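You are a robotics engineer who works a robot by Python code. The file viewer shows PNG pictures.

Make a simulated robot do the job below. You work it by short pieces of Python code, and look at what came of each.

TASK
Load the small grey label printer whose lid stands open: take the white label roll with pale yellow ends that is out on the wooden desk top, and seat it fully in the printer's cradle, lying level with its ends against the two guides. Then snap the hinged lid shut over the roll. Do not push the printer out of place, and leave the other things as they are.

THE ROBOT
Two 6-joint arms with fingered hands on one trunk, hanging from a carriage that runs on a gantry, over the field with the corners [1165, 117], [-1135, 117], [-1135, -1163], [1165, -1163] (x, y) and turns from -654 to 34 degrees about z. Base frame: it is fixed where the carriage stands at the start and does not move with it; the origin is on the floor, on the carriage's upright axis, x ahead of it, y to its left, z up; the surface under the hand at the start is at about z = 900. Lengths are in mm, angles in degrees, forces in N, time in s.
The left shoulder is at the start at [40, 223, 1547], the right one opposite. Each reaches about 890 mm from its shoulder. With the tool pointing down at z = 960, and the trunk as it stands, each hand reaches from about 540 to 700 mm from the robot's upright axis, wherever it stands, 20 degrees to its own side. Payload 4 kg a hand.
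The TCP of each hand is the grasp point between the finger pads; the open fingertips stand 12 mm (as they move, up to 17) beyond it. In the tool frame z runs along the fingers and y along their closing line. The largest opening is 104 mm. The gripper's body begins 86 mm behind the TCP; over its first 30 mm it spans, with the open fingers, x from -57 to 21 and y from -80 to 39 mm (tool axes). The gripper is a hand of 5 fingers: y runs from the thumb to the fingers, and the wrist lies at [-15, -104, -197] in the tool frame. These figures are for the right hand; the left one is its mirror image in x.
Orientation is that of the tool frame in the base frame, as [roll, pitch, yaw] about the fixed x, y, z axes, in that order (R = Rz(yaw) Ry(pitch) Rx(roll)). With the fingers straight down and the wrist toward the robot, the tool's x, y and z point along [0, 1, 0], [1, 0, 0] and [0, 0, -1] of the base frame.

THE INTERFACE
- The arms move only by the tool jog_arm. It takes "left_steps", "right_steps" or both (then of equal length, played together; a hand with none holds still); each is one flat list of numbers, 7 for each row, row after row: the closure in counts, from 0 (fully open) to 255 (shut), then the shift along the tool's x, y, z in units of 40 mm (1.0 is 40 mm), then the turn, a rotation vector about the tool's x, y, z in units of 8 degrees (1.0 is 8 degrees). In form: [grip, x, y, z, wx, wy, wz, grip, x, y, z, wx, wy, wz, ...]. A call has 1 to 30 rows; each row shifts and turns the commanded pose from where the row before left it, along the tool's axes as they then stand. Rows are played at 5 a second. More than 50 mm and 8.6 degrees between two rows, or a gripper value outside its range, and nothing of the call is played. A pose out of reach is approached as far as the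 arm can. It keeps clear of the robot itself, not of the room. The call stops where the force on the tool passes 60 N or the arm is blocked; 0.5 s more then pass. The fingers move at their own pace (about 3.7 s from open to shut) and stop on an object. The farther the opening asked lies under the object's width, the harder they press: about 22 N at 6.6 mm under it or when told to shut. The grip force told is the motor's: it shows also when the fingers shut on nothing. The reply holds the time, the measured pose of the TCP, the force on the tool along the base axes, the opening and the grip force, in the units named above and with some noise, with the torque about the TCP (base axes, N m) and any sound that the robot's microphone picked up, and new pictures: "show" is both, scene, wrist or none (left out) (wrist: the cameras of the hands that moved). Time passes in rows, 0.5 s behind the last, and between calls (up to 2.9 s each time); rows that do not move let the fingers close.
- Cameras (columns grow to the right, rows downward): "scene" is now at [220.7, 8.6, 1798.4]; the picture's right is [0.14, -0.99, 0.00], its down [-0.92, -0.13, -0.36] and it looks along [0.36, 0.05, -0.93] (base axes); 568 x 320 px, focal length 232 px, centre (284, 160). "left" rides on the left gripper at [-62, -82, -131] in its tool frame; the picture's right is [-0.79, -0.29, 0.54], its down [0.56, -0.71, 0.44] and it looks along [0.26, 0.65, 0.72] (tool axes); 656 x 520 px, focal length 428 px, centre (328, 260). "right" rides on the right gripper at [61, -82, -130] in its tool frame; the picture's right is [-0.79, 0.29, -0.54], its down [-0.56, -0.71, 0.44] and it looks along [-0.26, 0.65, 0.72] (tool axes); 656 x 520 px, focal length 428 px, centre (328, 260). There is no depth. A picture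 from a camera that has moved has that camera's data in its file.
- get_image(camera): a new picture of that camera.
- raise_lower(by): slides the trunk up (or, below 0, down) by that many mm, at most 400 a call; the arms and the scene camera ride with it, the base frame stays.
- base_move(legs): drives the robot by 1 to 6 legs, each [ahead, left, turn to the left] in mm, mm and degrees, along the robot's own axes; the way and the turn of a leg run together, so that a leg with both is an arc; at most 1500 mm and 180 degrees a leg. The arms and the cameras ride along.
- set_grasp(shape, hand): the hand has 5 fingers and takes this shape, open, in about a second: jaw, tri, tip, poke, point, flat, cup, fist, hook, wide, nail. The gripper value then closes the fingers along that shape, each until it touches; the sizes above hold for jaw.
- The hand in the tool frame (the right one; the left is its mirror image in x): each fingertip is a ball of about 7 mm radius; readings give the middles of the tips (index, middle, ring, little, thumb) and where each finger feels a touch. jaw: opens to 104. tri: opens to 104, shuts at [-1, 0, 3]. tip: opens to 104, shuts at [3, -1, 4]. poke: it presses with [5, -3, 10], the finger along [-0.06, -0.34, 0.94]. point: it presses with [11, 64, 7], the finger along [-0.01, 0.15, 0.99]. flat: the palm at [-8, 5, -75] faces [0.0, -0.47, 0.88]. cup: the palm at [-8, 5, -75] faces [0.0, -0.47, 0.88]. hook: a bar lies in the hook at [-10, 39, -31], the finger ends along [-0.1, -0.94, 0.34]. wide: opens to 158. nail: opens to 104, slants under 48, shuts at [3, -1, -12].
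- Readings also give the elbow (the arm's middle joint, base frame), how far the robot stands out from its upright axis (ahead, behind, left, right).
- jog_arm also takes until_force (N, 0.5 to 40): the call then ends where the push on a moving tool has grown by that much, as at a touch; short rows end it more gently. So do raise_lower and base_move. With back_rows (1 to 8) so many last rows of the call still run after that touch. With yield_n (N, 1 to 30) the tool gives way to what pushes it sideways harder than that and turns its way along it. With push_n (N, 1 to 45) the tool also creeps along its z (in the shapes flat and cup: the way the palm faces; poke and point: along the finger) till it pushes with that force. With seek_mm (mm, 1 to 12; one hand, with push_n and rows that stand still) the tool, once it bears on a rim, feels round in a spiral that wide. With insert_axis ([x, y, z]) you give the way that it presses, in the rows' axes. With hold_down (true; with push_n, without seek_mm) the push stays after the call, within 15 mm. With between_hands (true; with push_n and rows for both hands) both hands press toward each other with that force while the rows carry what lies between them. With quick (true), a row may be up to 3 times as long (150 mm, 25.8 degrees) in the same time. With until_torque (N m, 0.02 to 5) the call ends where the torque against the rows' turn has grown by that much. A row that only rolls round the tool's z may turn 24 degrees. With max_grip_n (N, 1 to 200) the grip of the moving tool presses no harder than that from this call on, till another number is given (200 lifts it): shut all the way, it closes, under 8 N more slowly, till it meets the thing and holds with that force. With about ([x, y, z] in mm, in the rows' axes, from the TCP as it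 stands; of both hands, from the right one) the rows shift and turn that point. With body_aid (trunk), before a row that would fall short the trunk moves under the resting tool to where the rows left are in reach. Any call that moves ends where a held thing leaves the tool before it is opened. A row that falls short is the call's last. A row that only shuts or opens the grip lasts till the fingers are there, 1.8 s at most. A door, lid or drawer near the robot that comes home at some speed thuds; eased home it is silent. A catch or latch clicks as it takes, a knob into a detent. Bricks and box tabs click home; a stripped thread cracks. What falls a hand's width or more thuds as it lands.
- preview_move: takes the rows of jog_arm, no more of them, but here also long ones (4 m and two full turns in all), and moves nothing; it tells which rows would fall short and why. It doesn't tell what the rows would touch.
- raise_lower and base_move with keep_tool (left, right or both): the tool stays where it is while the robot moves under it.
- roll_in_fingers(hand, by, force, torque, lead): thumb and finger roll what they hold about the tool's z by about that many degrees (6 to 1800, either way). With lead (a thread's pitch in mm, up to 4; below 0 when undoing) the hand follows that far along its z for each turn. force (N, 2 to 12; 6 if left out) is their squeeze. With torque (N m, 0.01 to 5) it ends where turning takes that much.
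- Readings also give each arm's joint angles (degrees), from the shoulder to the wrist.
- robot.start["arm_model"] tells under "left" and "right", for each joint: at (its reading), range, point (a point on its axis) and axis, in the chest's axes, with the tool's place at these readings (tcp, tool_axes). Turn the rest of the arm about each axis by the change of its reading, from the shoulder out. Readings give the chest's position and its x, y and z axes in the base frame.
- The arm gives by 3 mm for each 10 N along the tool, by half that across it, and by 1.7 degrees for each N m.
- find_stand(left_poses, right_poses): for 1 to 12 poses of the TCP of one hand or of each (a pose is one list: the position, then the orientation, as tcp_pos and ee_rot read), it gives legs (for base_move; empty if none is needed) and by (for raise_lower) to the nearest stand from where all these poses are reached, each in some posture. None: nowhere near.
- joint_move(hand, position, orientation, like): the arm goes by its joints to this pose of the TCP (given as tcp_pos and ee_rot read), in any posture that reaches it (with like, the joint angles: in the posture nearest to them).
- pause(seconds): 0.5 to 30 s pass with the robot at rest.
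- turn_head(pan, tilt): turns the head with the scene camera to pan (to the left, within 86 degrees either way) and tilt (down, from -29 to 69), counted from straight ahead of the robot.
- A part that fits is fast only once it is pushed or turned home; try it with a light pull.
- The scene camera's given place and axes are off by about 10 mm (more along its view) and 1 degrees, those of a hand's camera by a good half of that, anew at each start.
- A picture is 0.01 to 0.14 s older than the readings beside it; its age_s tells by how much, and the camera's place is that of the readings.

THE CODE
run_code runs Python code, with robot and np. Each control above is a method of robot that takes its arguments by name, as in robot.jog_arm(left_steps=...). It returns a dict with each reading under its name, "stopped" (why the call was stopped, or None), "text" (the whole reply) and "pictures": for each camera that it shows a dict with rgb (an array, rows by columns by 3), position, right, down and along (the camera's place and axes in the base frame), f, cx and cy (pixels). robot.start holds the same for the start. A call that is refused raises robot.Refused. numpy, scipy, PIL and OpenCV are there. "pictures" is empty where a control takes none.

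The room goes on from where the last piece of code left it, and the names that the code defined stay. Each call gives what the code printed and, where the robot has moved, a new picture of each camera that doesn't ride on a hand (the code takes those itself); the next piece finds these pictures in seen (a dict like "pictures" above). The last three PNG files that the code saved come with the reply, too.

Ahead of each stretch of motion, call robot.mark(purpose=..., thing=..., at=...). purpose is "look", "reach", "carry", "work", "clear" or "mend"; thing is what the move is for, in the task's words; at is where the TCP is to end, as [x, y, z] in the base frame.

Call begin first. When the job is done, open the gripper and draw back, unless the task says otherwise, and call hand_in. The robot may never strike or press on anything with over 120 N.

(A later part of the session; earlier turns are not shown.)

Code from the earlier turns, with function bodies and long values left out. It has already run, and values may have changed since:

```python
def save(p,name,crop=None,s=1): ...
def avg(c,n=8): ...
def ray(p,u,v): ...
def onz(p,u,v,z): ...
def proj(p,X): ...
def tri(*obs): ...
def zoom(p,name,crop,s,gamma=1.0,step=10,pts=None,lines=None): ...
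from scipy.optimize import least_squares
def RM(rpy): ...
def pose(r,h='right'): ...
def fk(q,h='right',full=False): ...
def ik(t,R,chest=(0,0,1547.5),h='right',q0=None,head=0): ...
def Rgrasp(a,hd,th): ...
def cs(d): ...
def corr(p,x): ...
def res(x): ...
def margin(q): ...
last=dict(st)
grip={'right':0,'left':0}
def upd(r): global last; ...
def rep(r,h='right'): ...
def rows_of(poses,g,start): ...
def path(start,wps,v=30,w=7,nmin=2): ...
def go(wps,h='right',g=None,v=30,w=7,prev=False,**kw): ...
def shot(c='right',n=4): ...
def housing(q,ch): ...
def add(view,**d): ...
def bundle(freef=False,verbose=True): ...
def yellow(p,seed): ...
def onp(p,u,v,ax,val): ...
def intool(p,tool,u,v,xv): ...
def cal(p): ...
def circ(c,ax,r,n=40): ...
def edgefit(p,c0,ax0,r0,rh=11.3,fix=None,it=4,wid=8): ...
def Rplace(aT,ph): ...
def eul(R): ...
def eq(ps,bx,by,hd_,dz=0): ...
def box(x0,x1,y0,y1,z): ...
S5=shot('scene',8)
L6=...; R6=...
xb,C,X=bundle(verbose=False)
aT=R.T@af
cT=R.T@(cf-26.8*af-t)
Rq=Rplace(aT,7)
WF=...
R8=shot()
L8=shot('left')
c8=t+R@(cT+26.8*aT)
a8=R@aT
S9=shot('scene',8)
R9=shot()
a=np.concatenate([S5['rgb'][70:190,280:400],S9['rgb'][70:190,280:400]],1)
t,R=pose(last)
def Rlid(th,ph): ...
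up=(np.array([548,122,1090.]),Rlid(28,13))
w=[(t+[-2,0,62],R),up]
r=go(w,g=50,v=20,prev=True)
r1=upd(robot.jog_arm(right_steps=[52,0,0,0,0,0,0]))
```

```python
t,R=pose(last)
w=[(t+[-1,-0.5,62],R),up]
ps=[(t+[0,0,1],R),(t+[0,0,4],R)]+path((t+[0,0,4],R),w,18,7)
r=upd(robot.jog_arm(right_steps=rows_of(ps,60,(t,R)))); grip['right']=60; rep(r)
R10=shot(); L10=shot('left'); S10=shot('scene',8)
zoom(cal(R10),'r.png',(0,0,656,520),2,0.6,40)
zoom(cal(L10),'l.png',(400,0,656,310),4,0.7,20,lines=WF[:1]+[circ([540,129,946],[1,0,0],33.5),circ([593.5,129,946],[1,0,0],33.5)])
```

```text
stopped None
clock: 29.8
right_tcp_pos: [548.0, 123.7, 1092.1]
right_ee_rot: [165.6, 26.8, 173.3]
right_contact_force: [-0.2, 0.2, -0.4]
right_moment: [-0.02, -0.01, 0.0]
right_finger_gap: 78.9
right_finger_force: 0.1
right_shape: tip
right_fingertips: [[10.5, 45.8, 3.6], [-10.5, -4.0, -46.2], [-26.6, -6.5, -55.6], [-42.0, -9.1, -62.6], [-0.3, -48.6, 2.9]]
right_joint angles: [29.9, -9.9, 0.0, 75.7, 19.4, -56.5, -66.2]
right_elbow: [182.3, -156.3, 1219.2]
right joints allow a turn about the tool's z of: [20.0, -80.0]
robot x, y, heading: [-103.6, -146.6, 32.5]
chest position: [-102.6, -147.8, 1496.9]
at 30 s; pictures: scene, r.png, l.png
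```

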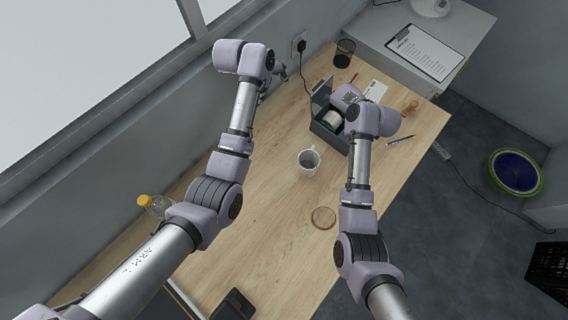

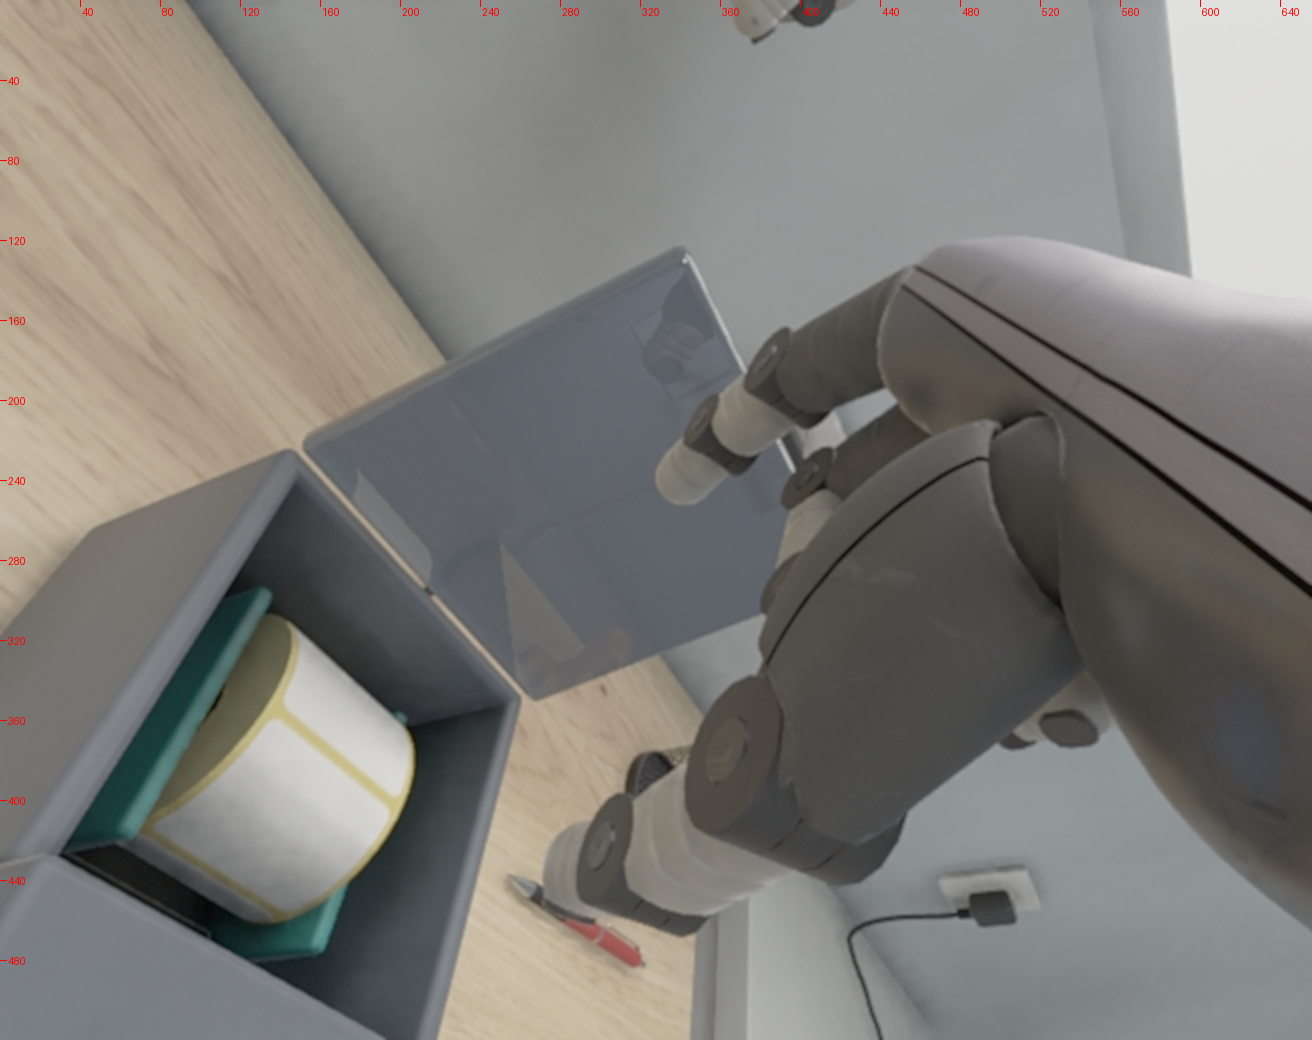

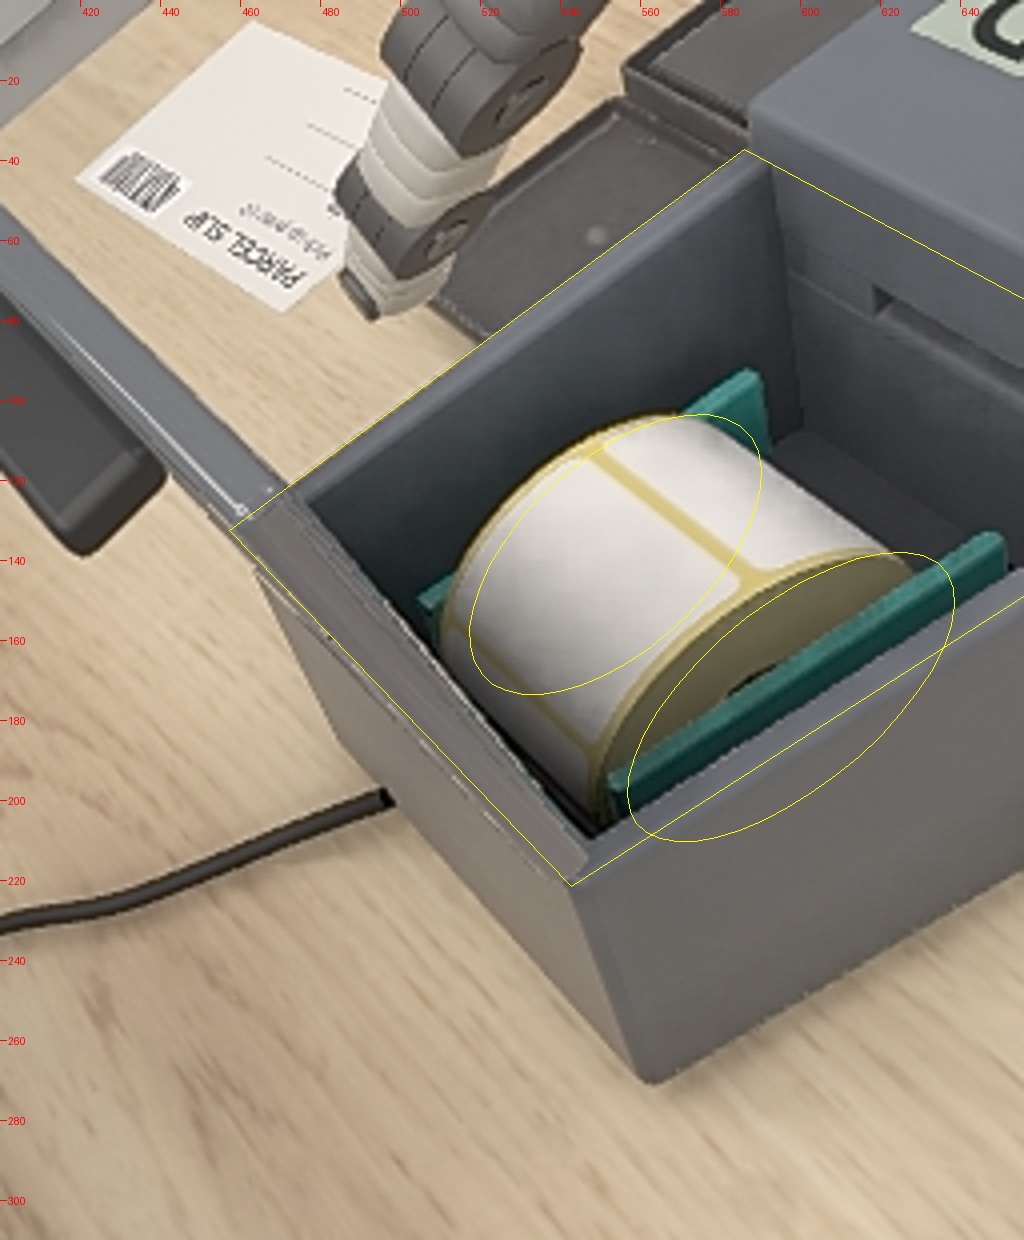

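```python
cR,cL=cal(R10),cal(L10)
En=[(cR,a/2,b/2,0) for a,b in[(275,613),(292,632),(293,660),(280,705),(245,752),(200,790),(150,818)]]+[(cR,a/2,b/2,1) for a,b in[(414,750),(410,790),(385,838),(345,883),(300,912),(270,922)]]+[(cL,400+a/4,b/4,0) for a,b in[(607,770),(635,700),(700,628),(780,577),(860,556),(905,565)]]+[(cL,400+a/4,b/4,1) for a,b in[(440,630),(465,550),(530,473),(610,422),(660,412)]]
def f(x):
    ax=np.array([1,x[3],x[4]]);ax=ax/np.linalg.norm(ax); o=[]
    for p,u,v,k in En:
        cc=x[:3]+ax*(k-.5)*53.5; d=ray(p,u,v); Q=p['position']+d*((cc-p['position'])@ax)/(d@ax); o.append(np.linalg.norm(Q-cc)-33.5)
    return o
s=least_squares(f,[567,132,946,0,0]); print('roll',s.x.round(3),np.std(s.fun))
print('lid corner',tri((cR,685/2,255/2),(cL,400+262/4,502/4)),onp(cR,685/2,255/2,0,508),onp(cL,400+262/4,502/4,0,508))
print('before',onp(cal(R6),897/2,142/2,0,508),onp(cal(L6),400+425/4,365/4,0,508))
print('lid bottom',onp(cR,308/2,441/2,0,508),onp(cal(R6),400/2,280/2,0,508))
print('tab near outer',tri((cal(L6),400+178/4,403/4),(C['L0'],416+247/4,613/4),(C['Sb'],225+50/8,80+405/8)),onp(cL,400+72/4,527/4,0,538))
ball=np.array([5.4,-0.6,3.4])
def lidpt(al,r=100,n=12,x=523):
    c,s_=cs(al); return np.array([x,188-r*s_+n*c,993+r*c+n*s_])
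def lp(pt,th,ph):
    Rr=Rlid(th,ph); return (np.array(pt,float)-Rr@ball,Rr)
ch=np.array(last['chest position'])
for th,ph in [(25,20),(15,20),(5,20),(15,28),(5,28),(25,30)]:
    W=[lp([530,165,1135],th,ph),lp([523,223,1130],th,ph),lp(lidpt(-10,100,17),th,ph),lp(lidpt(40),th,ph),lp(lidpt(92),th,18)]
    print(th,ph,[ik(*w_,ch,q0=last['right_joint angles'],head=32.6) for w_ in W[1:3]])
    print('  ',robot.preview_move(right_steps=rows_of(W,60,pose(last)))['text'].split('\n')[0][:150])
```

```text
roll [ 5.68956e+02  1.34059e+02  9.48862e+02  2.50000e-02 -6.00000e-03] 0.94783664749681
lid corner (array([ 506.8,  207.8, 1107.5]), [array([1.3, 0.5]), array([0.7, 1.2])]) [ 508.  212. 1106.] [ 508.   207.6 1107.3]
before [ 508.   189.6 1109.6] [ 508.   183.4 1109.1]
lid bottom [508.  193.  989.8] [508.  194.2 989.4]
tab near outer (array([ 542. ,  204.5, 1099.7]), [array([-0.9,  0.1]), array([-1.2, -0.7]), array([0.2, 0.4])]) [ 538.   225.8 1096.9]
25 20 [(array([ 38., -17.,   0.,  66.,  18., -51., -62.]), np.float64(0.0)), (array([ 37., -16.,   0.,  60.,  21., -45., -66.]), np.float64(0.0))]
   every row is in reach
15 20 [(array([ 43., -14.,   0.,  60.,  27., -57., -60.]), np.float64(0.0)), (array([ 43., -13.,   0.,  53.,  31., -51., -65.]), np.float64(0.0))]
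   every row is in reach
5 20 [(array([ 50., -10.,   0.,  49.,  37., -61., -60.]), np.float64(0.0)), (array([ 52.,  -9.,   0.,  39.,  41., -55., -66.]), np.float64(0.0))]
   every row is in reach
15 28 [(array([ 40., -12.,   0.,  63.,  37., -53., -64.]), np.float64(0.0)), (array([ 40., -10.,   0.,  56.,  42., -48., -71.]), np.float64(0.0))]
   every row is in reach
5 28 [(array([ 47.,  -8.,   0.,  53.,  47., -58., -64.]), np.float64(0.0)), (array([ 49.,  -7.,   0.,  42.,  53., -53., -73.]), np.float64(0.0))]
   every row is in reach
25 30 [(array([ 34., -15.,   0.,  69.,  31., -45., -68.]), np.float64(0.0)), (array([ 34., -13.,   0.,  63.,  37., -40., -74.]), np.float64(0.0))]
   every row is in reach
at 30 s; pictures: scene
```

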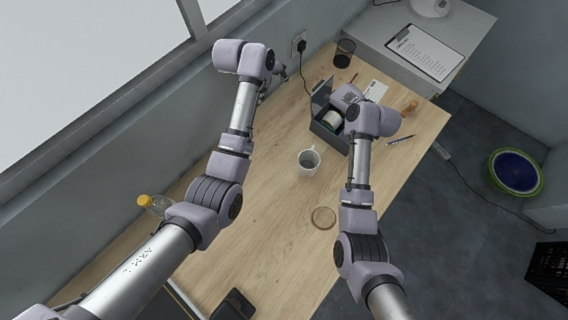

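```python
th,ph=20,23
W=[lp([532,165,1130],24,18),lp([525,226,1128],th,ph),lp([525,231,1088],th,ph)]
robot.mark(purpose='reach',thing='hinged lid',at=[float(v) for v in W[-1][0].round()])
r=go(W,g=0,v=25,prev=True)
if 'every row' in r['text']:
    r=upd(robot.set_grasp(shape='poke',hand='right')); grip['right']=0; rep(r)
    tips=np.array(last['right_fingertips'])
    if np.linalg.norm(tips[0]-ball)<8:
        go(W,g=0,v=20)
t,R=pose(last); print(np.array(last['right_fingertips'])@R.T+t)
R11=shot(); L11=shot('left')
zoom(cal(R11),'r.png',(0,0,656,520),1.6,0.7,40)
zoom(cal(L11),'l.png',(256,0,656,310),3,0.7,20)
```

```text
8 every row is in reach
right fingertips at the last pose, as now bent (base frame): [[521.0, 275.0, 1105.0], [522.0, 207.0, 1135.0], [534.0, 199.0, 1147.0], [547.0, 193.0, 1157.0], [530.0, 187.0, 1072.0]]
stopped None
clock: 31.4
right_tcp_pos: [548.7, 118.7, 1095.3]
right_ee_rot: [164.5, 26.8, 173.0]
right_contact_force: [1.2, -0.8, -1.2]
right_moment: [0.1, 0.0, 0.04]
right_finger_gap: 0.2
right_finger_force: 0.1
right_shape: poke
right_fingertips: [[5.4, -3.8, 2.1], [-9.9, -2.9, -41.1], [-26.9, -6.4, -51.6], [-41.6, -8.2, -55.7], [15.4, 2.2, -35.7]]
right_touch: [[10.0, -1.5, 10.0], -, -, -, -]
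right_joint angles: [29.6, -9.4, 0.0, 76.7, 20.9, -56.6, -66.4]
right_elbow: [185.4, -160.9, 1218.1]
robot x, y, heading: [-103.5, -146.8, 32.5]
chest position: [-103.1, -147.9, 1496.5]
stopped None
clock: 34.1
right_tcp_pos: [529.0, 233.7, 1089.6]
right_ee_rot: [156.4, 18.5, 171.9]
right_contact_force: [0.2, 0.2, -0.3]
right_moment: [-0.02, -0.03, 0.0]
right_finger_gap: 0.2
right_finger_force: 0.0
right_shape: poke
right_fingertips: [[4.7, -0.8, 4.0], [-9.6, -2.6, -47.6], [-26.0, -6.9, -55.0], [-41.9, -9.6, -62.0], [5.7, -2.4, -41.1]]
right_joint angles: [42.0, -14.3, 0.0, 52.0, 29.6, -43.9, -67.7]
right_elbow: [211.8, -109.4, 1270.0]
right joints allow a turn about the tool's z of: [20.0, -30.0]
robot x, y, heading: [-103.6, -146.6, 32.5]
chest position: [-102.7, -147.1, 1497.4]
heard: click
[[ 525.96176371  235.00946081 1084.32890594]
 [ 521.61687751  213.09557723 1133.02380988]
 [ 534.45218215  204.29634022 1143.02572883]
 [ 546.96112754  197.1862592  1153.12884881]
 [ 509.49073394  217.63499383 1122.59642579]]
at 34 s; pictures: scene, r.png, l.png
```

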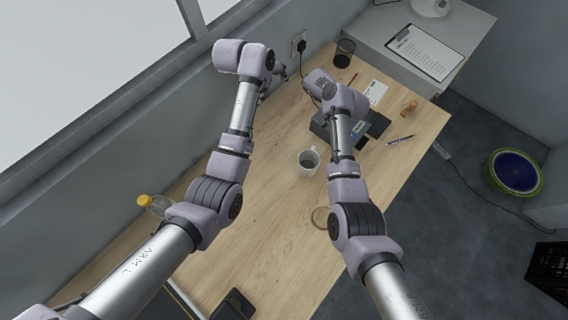

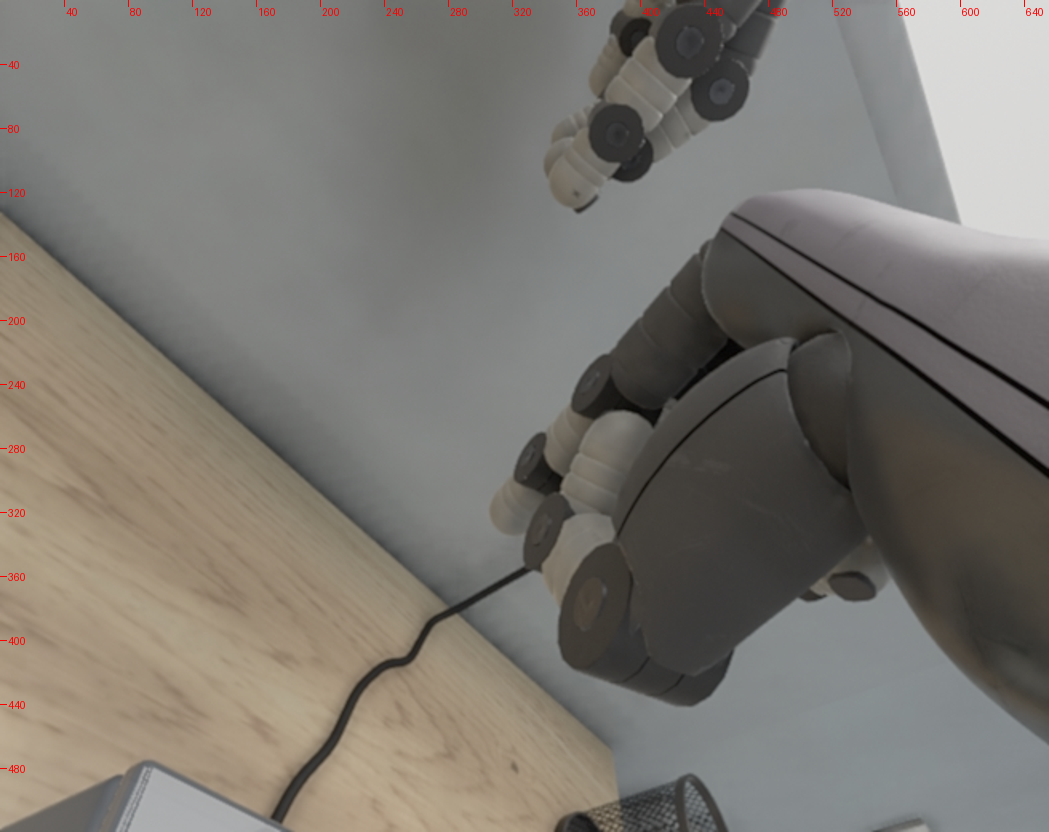

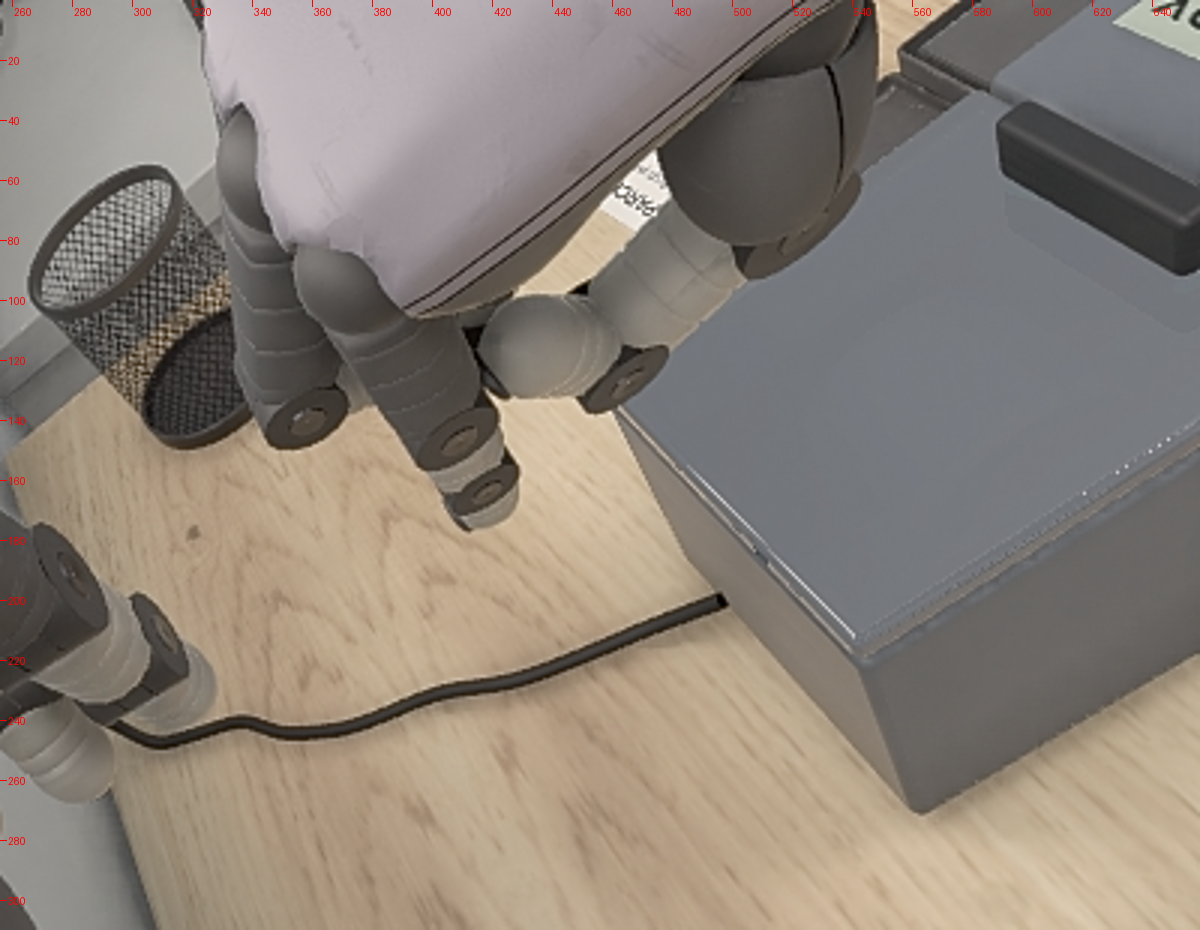

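```python
S11=shot('scene',12); L11=shot('left',8)
a=np.concatenate([S5['rgb'][70:190,280:400],S11['rgb'][70:190,280:400]],1); save({'rgb':a},'s.png',None,6)
cL=cal(L11)
zoom(cL,'l.png',(530,0,656,230),5,0.7,10)
zoom(cL,'l2.png',(440,0,656,290),4,0.7,20,lines=[box(507,628,71,188,998.5)])
```

```text
at 34 s; pictures: s.png, l.png, l2.png
```

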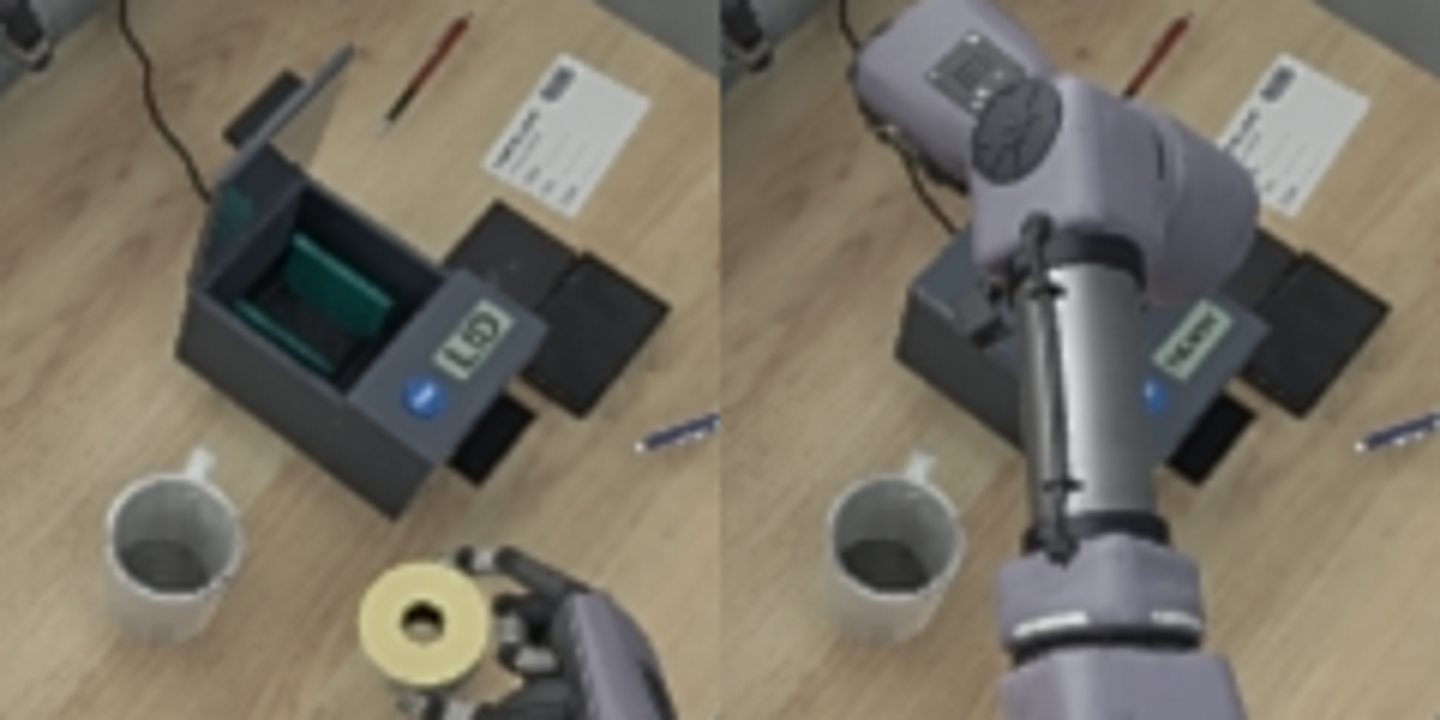

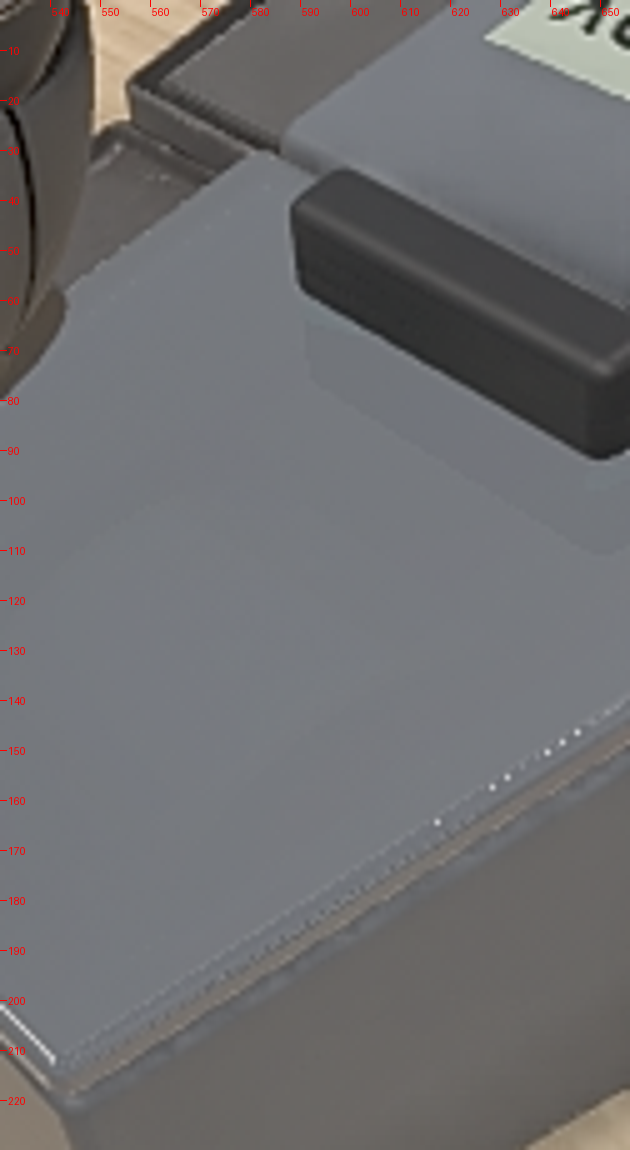

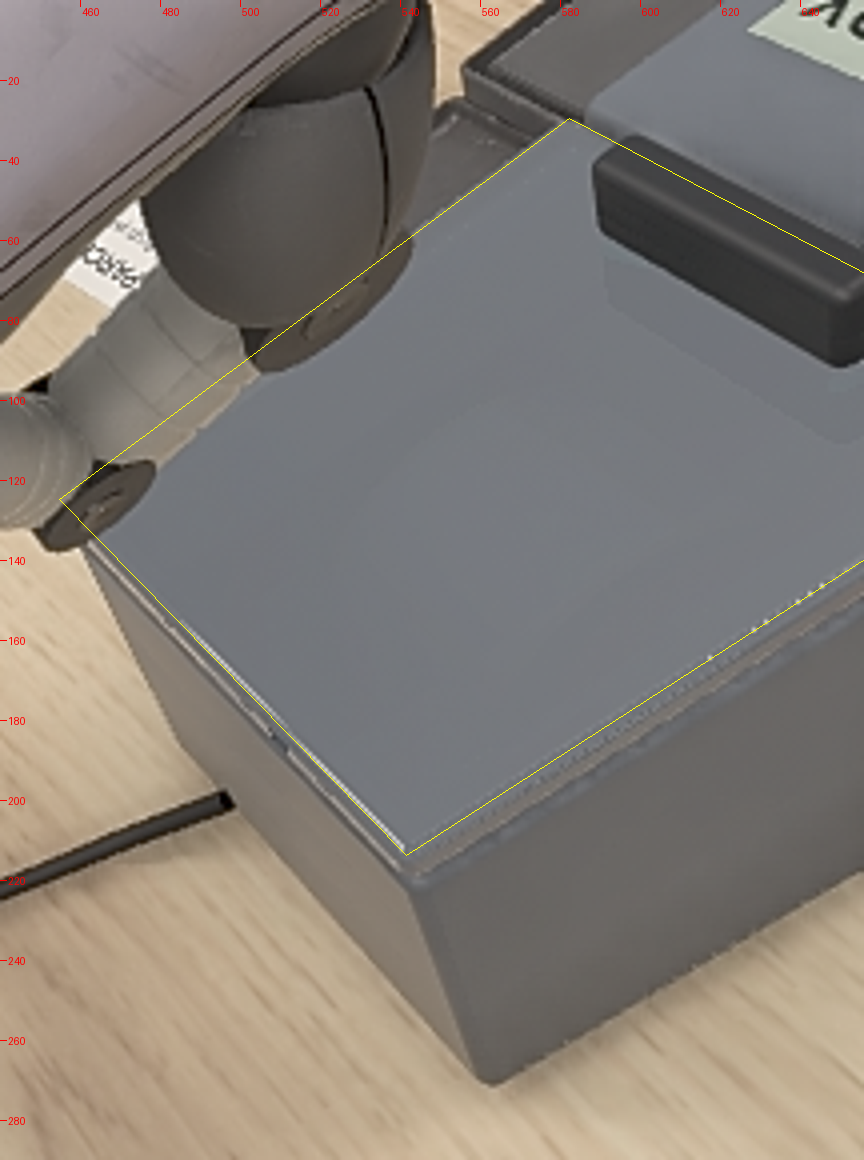

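```python
W=[lp([545,140,1050],20,15),lp([553,108,1014],20,12)]
Wp=lp([553,108,997],20,12)
robot.mark(purpose='work',thing='hinged lid',at=[float(v) for v in (Wp[0]+[0,0,8]).round()])
r=go(W+[Wp],g=0,prev=True)
if 'every row' in r['text']:
    r=go(W,g=0,v=28)
    if r['stopped'] is None:
        r=go([Wp],g=0,v=3,until_force=10)
t,R=pose(last); print(np.array(last['right_fingertips'])@R.T+t)
R12=shot()
zoom(cal(R12),'r.png',(0,0,656,520),1.8,0.7,40)
```

```text
7 every row is in reach
right fingertips at the last pose, as now bent (base frame): [[553.0, 109.0, 996.0], [550.0, 96.0, 1047.0], [563.0, 89.0, 1059.0], [575.0, 84.0, 1070.0], [537.0, 98.0, 1036.0]]
stopped None
clock: 36.0
right_tcp_pos: [556.3, 110.1, 1017.9]
right_ee_rot: [167.4, 19.3, 176.1]
right_contact_force: [0.2, 0.2, -0.1]
right_moment: [0.02, -0.01, 0.03]
right_finger_gap: 0.2
right_finger_force: 0.1
right_shape: poke
right_fingertips: [[4.7, -0.8, 4.0], [-9.6, -2.6, -47.6], [-26.0, -6.9, -55.0], [-41.9, -9.6, -62.0], [5.7, -2.4, -41.1]]
right_joint angles: [34.7, -4.8, 0.0, 58.4, 31.2, -52.2, -71.4]
right_elbow: [219.7, -174.5, 1231.8]
right joints allow a turn about the tool's z of: [40.0, -40.0]
robot x, y, heading: [-103.6, -146.6, 32.5]
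chest position: [-102.7, -147.0, 1497.4]
stopped stopped in row 7 (right hand): the force on the tool changed by as much as was asked; the commanded pose now lies on the row's line, as far along as the tool got
clock: 37.8
right_tcp_pos: [557.8, 108.3, 1012.3]
right_ee_rot: [167.1, 19.7, 175.3]
right_contact_force: [0.6, 0.1, 1.8]
right_moment: [0.02, 0.03, -0.01]
right_finger_gap: 0.2
right_finger_force: 0.1
right_shape: poke
right_fingertips: [[5.4, -0.5, 3.0], [-9.6, -2.6, -47.6], [-26.0, -6.9, -55.0], [-41.9, -9.6, -62.0], [5.7, -2.4, -41.1]]
right_touch: [[10.4, 3.0, 11.5], -, -, -, -]
right_joint angles: [34.3, -4.7, 0.0, 57.9, 31.7, -50.8, -71.9]
right_elbow: [219.6, -172.2, 1231.0]
right joints allow a turn about the tool's z of: [40.0, -30.0]
robot x, y, heading: [-103.5, -146.6, 32.5]
chest position: [-102.5, -147.1, 1497.2]
stopped in row 7 (right hand): the force on the tool changed by as much as was asked; the commanded pose now lies on the row's line, as far along as the tool got
[[ 553.76804663  108.81447197 1007.62146704]
 [ 550.33616968   95.70814897 1058.67258376]
 [ 563.14470263   88.79185607 1070.08820359]
 [ 575.63018048   83.55660448 1081.30448567]
 [ 538.2286196    98.35520258 1047.5919548 ]]
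at 38 s; pictures: scene, r.png
```

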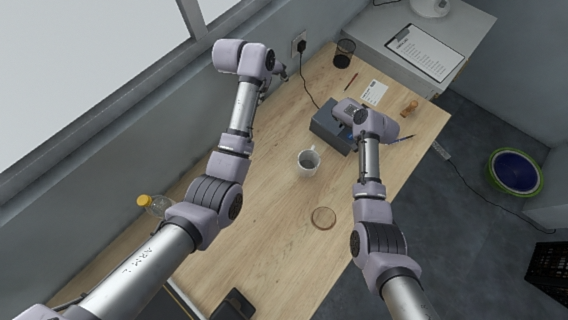

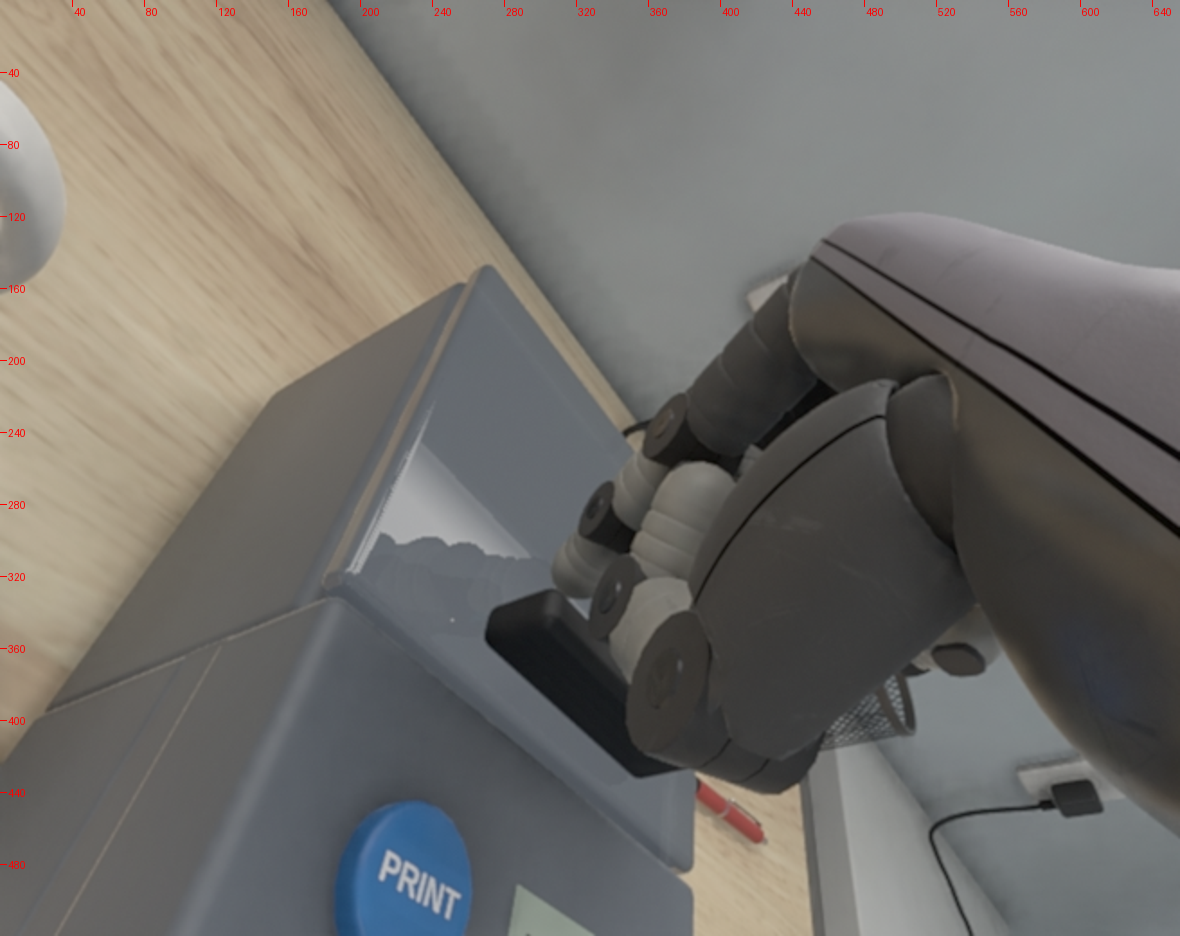

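```python
t,R=pose(last)
W=[(t+[0,-3,45],R),(np.array([570,-70,1110.]),Rlid(15,12))]
robot.mark(purpose='clear',thing='label printer',at=[570,-70,1110])
r=go(W,g=0,prev=True)
if 'every row' in r['text']:
    r=go(W,g=0,v=30)
    r=upd(robot.set_grasp(shape='jaw',hand='right')); rep(r)
S13=shot('scene',12); R13=shot(); L13=shot('left')
a=np.concatenate([S5['rgb'][30:240,280:440],S13['rgb'][30:240,280:440]],1); save({'rgb':a},'s.png',None,4.5)
zoom(cal(R13),'r.png',(0,0,656,520),1.8,0.7,40)
zoom(cal(L13),'l.png',(400,0,656,310),3.5,0.7,20,lines=[box(507,628,6,189,903)])
```

```text
9 every row is in reach
right fingertips at the last pose, as now bent (base frame): [[565.0, -70.0, 1106.0], [566.0, -84.0, 1156.0], [580.0, -90.0, 1167.0], [593.0, -95.0, 1177.0], [552.0, -82.0, 1147.0]]
stopped None
clock: 40.1
right_tcp_pos: [567.4, -72.0, 1112.7]
right_ee_rot: [168.0, 14.8, 177.1]
right_contact_force: [0.9, 0.4, -0.5]
right_moment: [-0.01, 0.01, -0.02]
right_finger_gap: 0.2
right_finger_force: 0.0
right_shape: poke
right_fingertips: [[4.8, -1.8, 2.8], [-9.6, -2.6, -47.6], [-26.0, -6.9, -55.0], [-41.9, -9.6, -62.0], [5.7, -2.4, -41.1]]
right_joint angles: [22.2, 19.5, 0.0, 92.7, 51.5, -74.5, -57.4]
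right_elbow: [240.9, -326.8, 1206.5]
right joints allow a turn about the tool's z of: [210.0, -80.0]
robot x, y, heading: [-103.6, -146.6, 32.5]
chest position: [-102.7, -147.2, 1497.4]
stopped None
clock: 41.0
right_tcp_pos: [567.6, -71.6, 1112.3]
right_ee_rot: [168.0, 14.8, 177.1]
right_contact_force: [-0.3, 0.3, -0.1]
right_moment: [0.02, 0.03, 0.0]
right_finger_gap: 96.7
right_finger_force: 0.0
right_shape: jaw
right_fingertips: [[11.4, 53.7, 4.0], [-10.0, 55.1, 4.3], [-29.7, 49.2, 2.0], [-53.0, 46.1, -14.5], [0.8, -55.5, 3.4]]
right_joint angles: [22.3, 19.4, 0.0, 92.6, 51.5, -74.5, -57.4]
right_elbow: [241.5, -328.5, 1210.2]
robot x, y, heading: [-103.6, -146.6, 32.5]
chest position: [-102.7, -147.1, 1497.4]
at 52 s; pictures: scene, s.png, r.png, l.png
```

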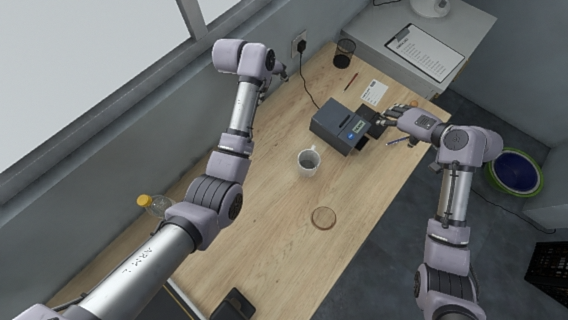

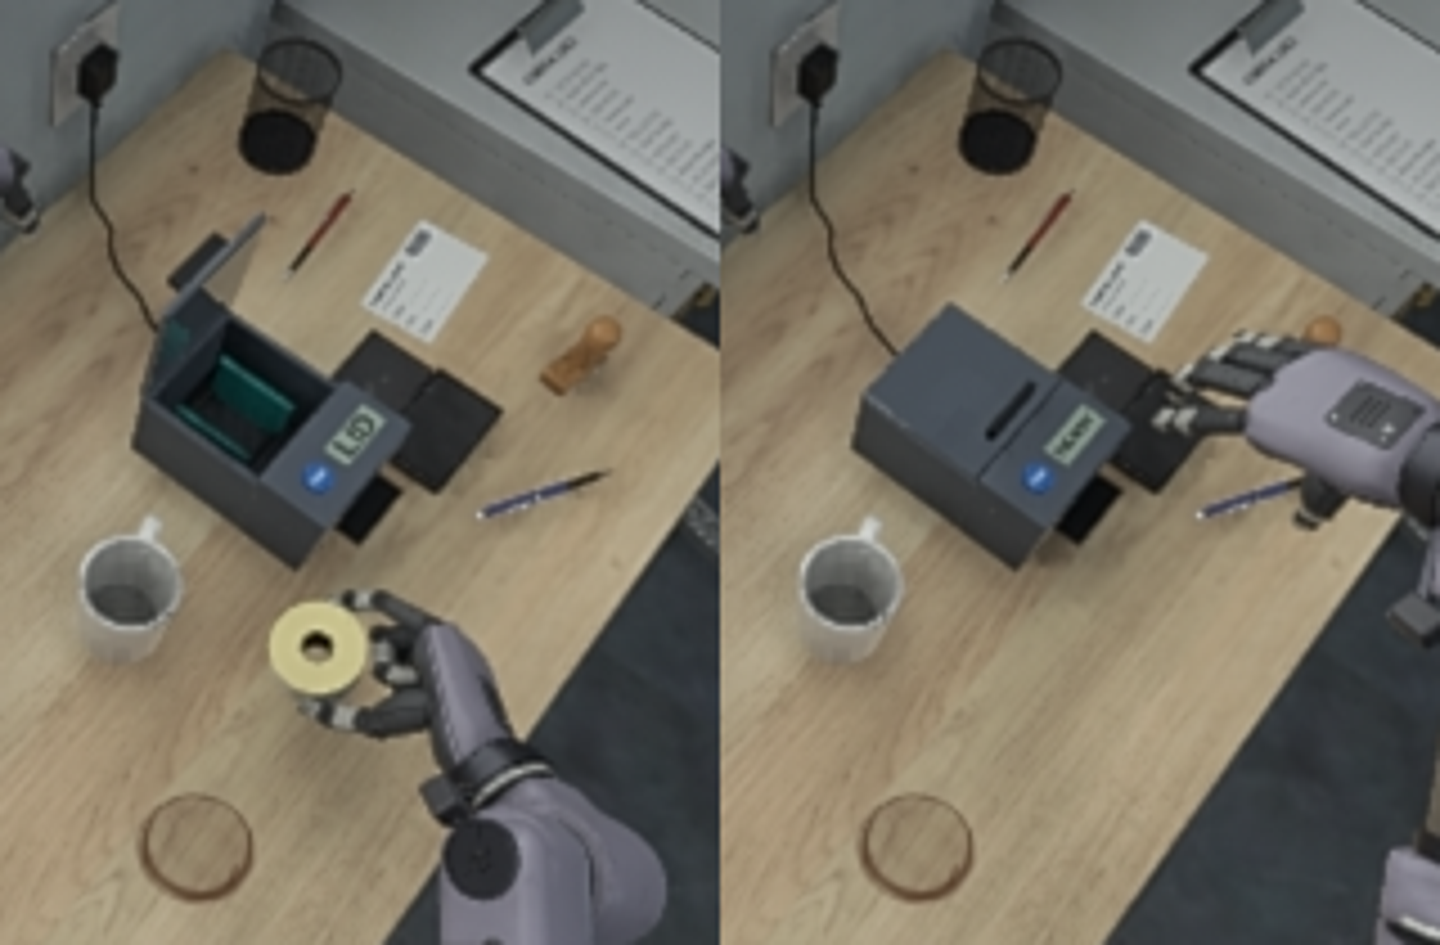

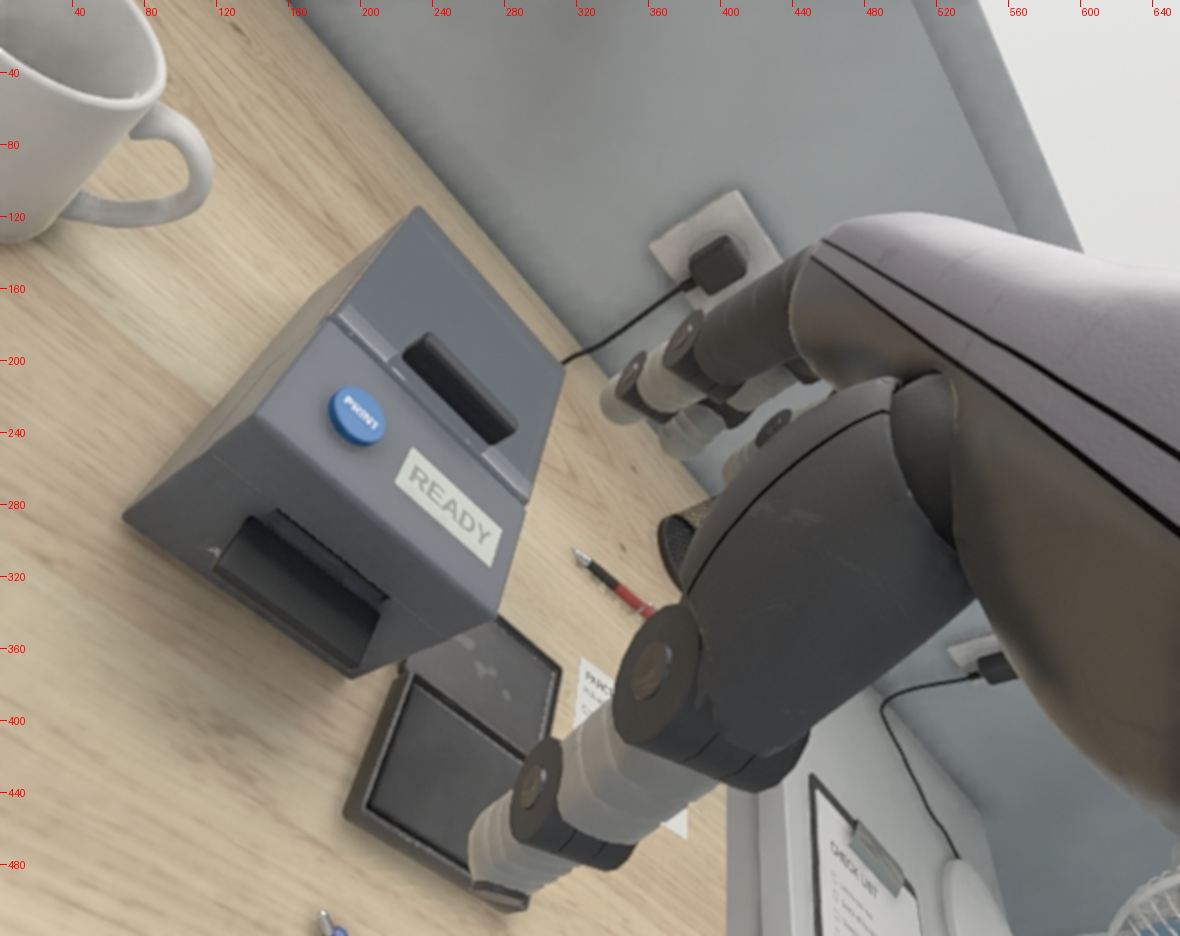

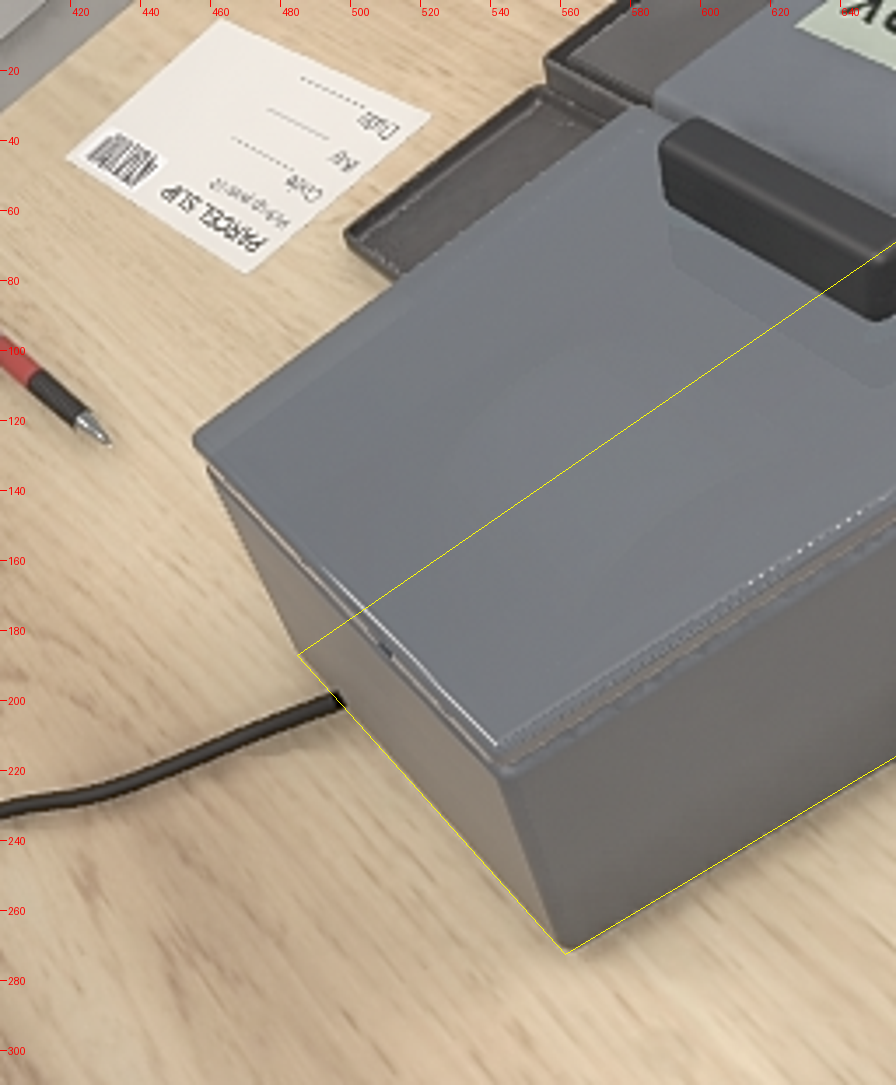

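Request:
hand_in()

```text
Handed in.
```

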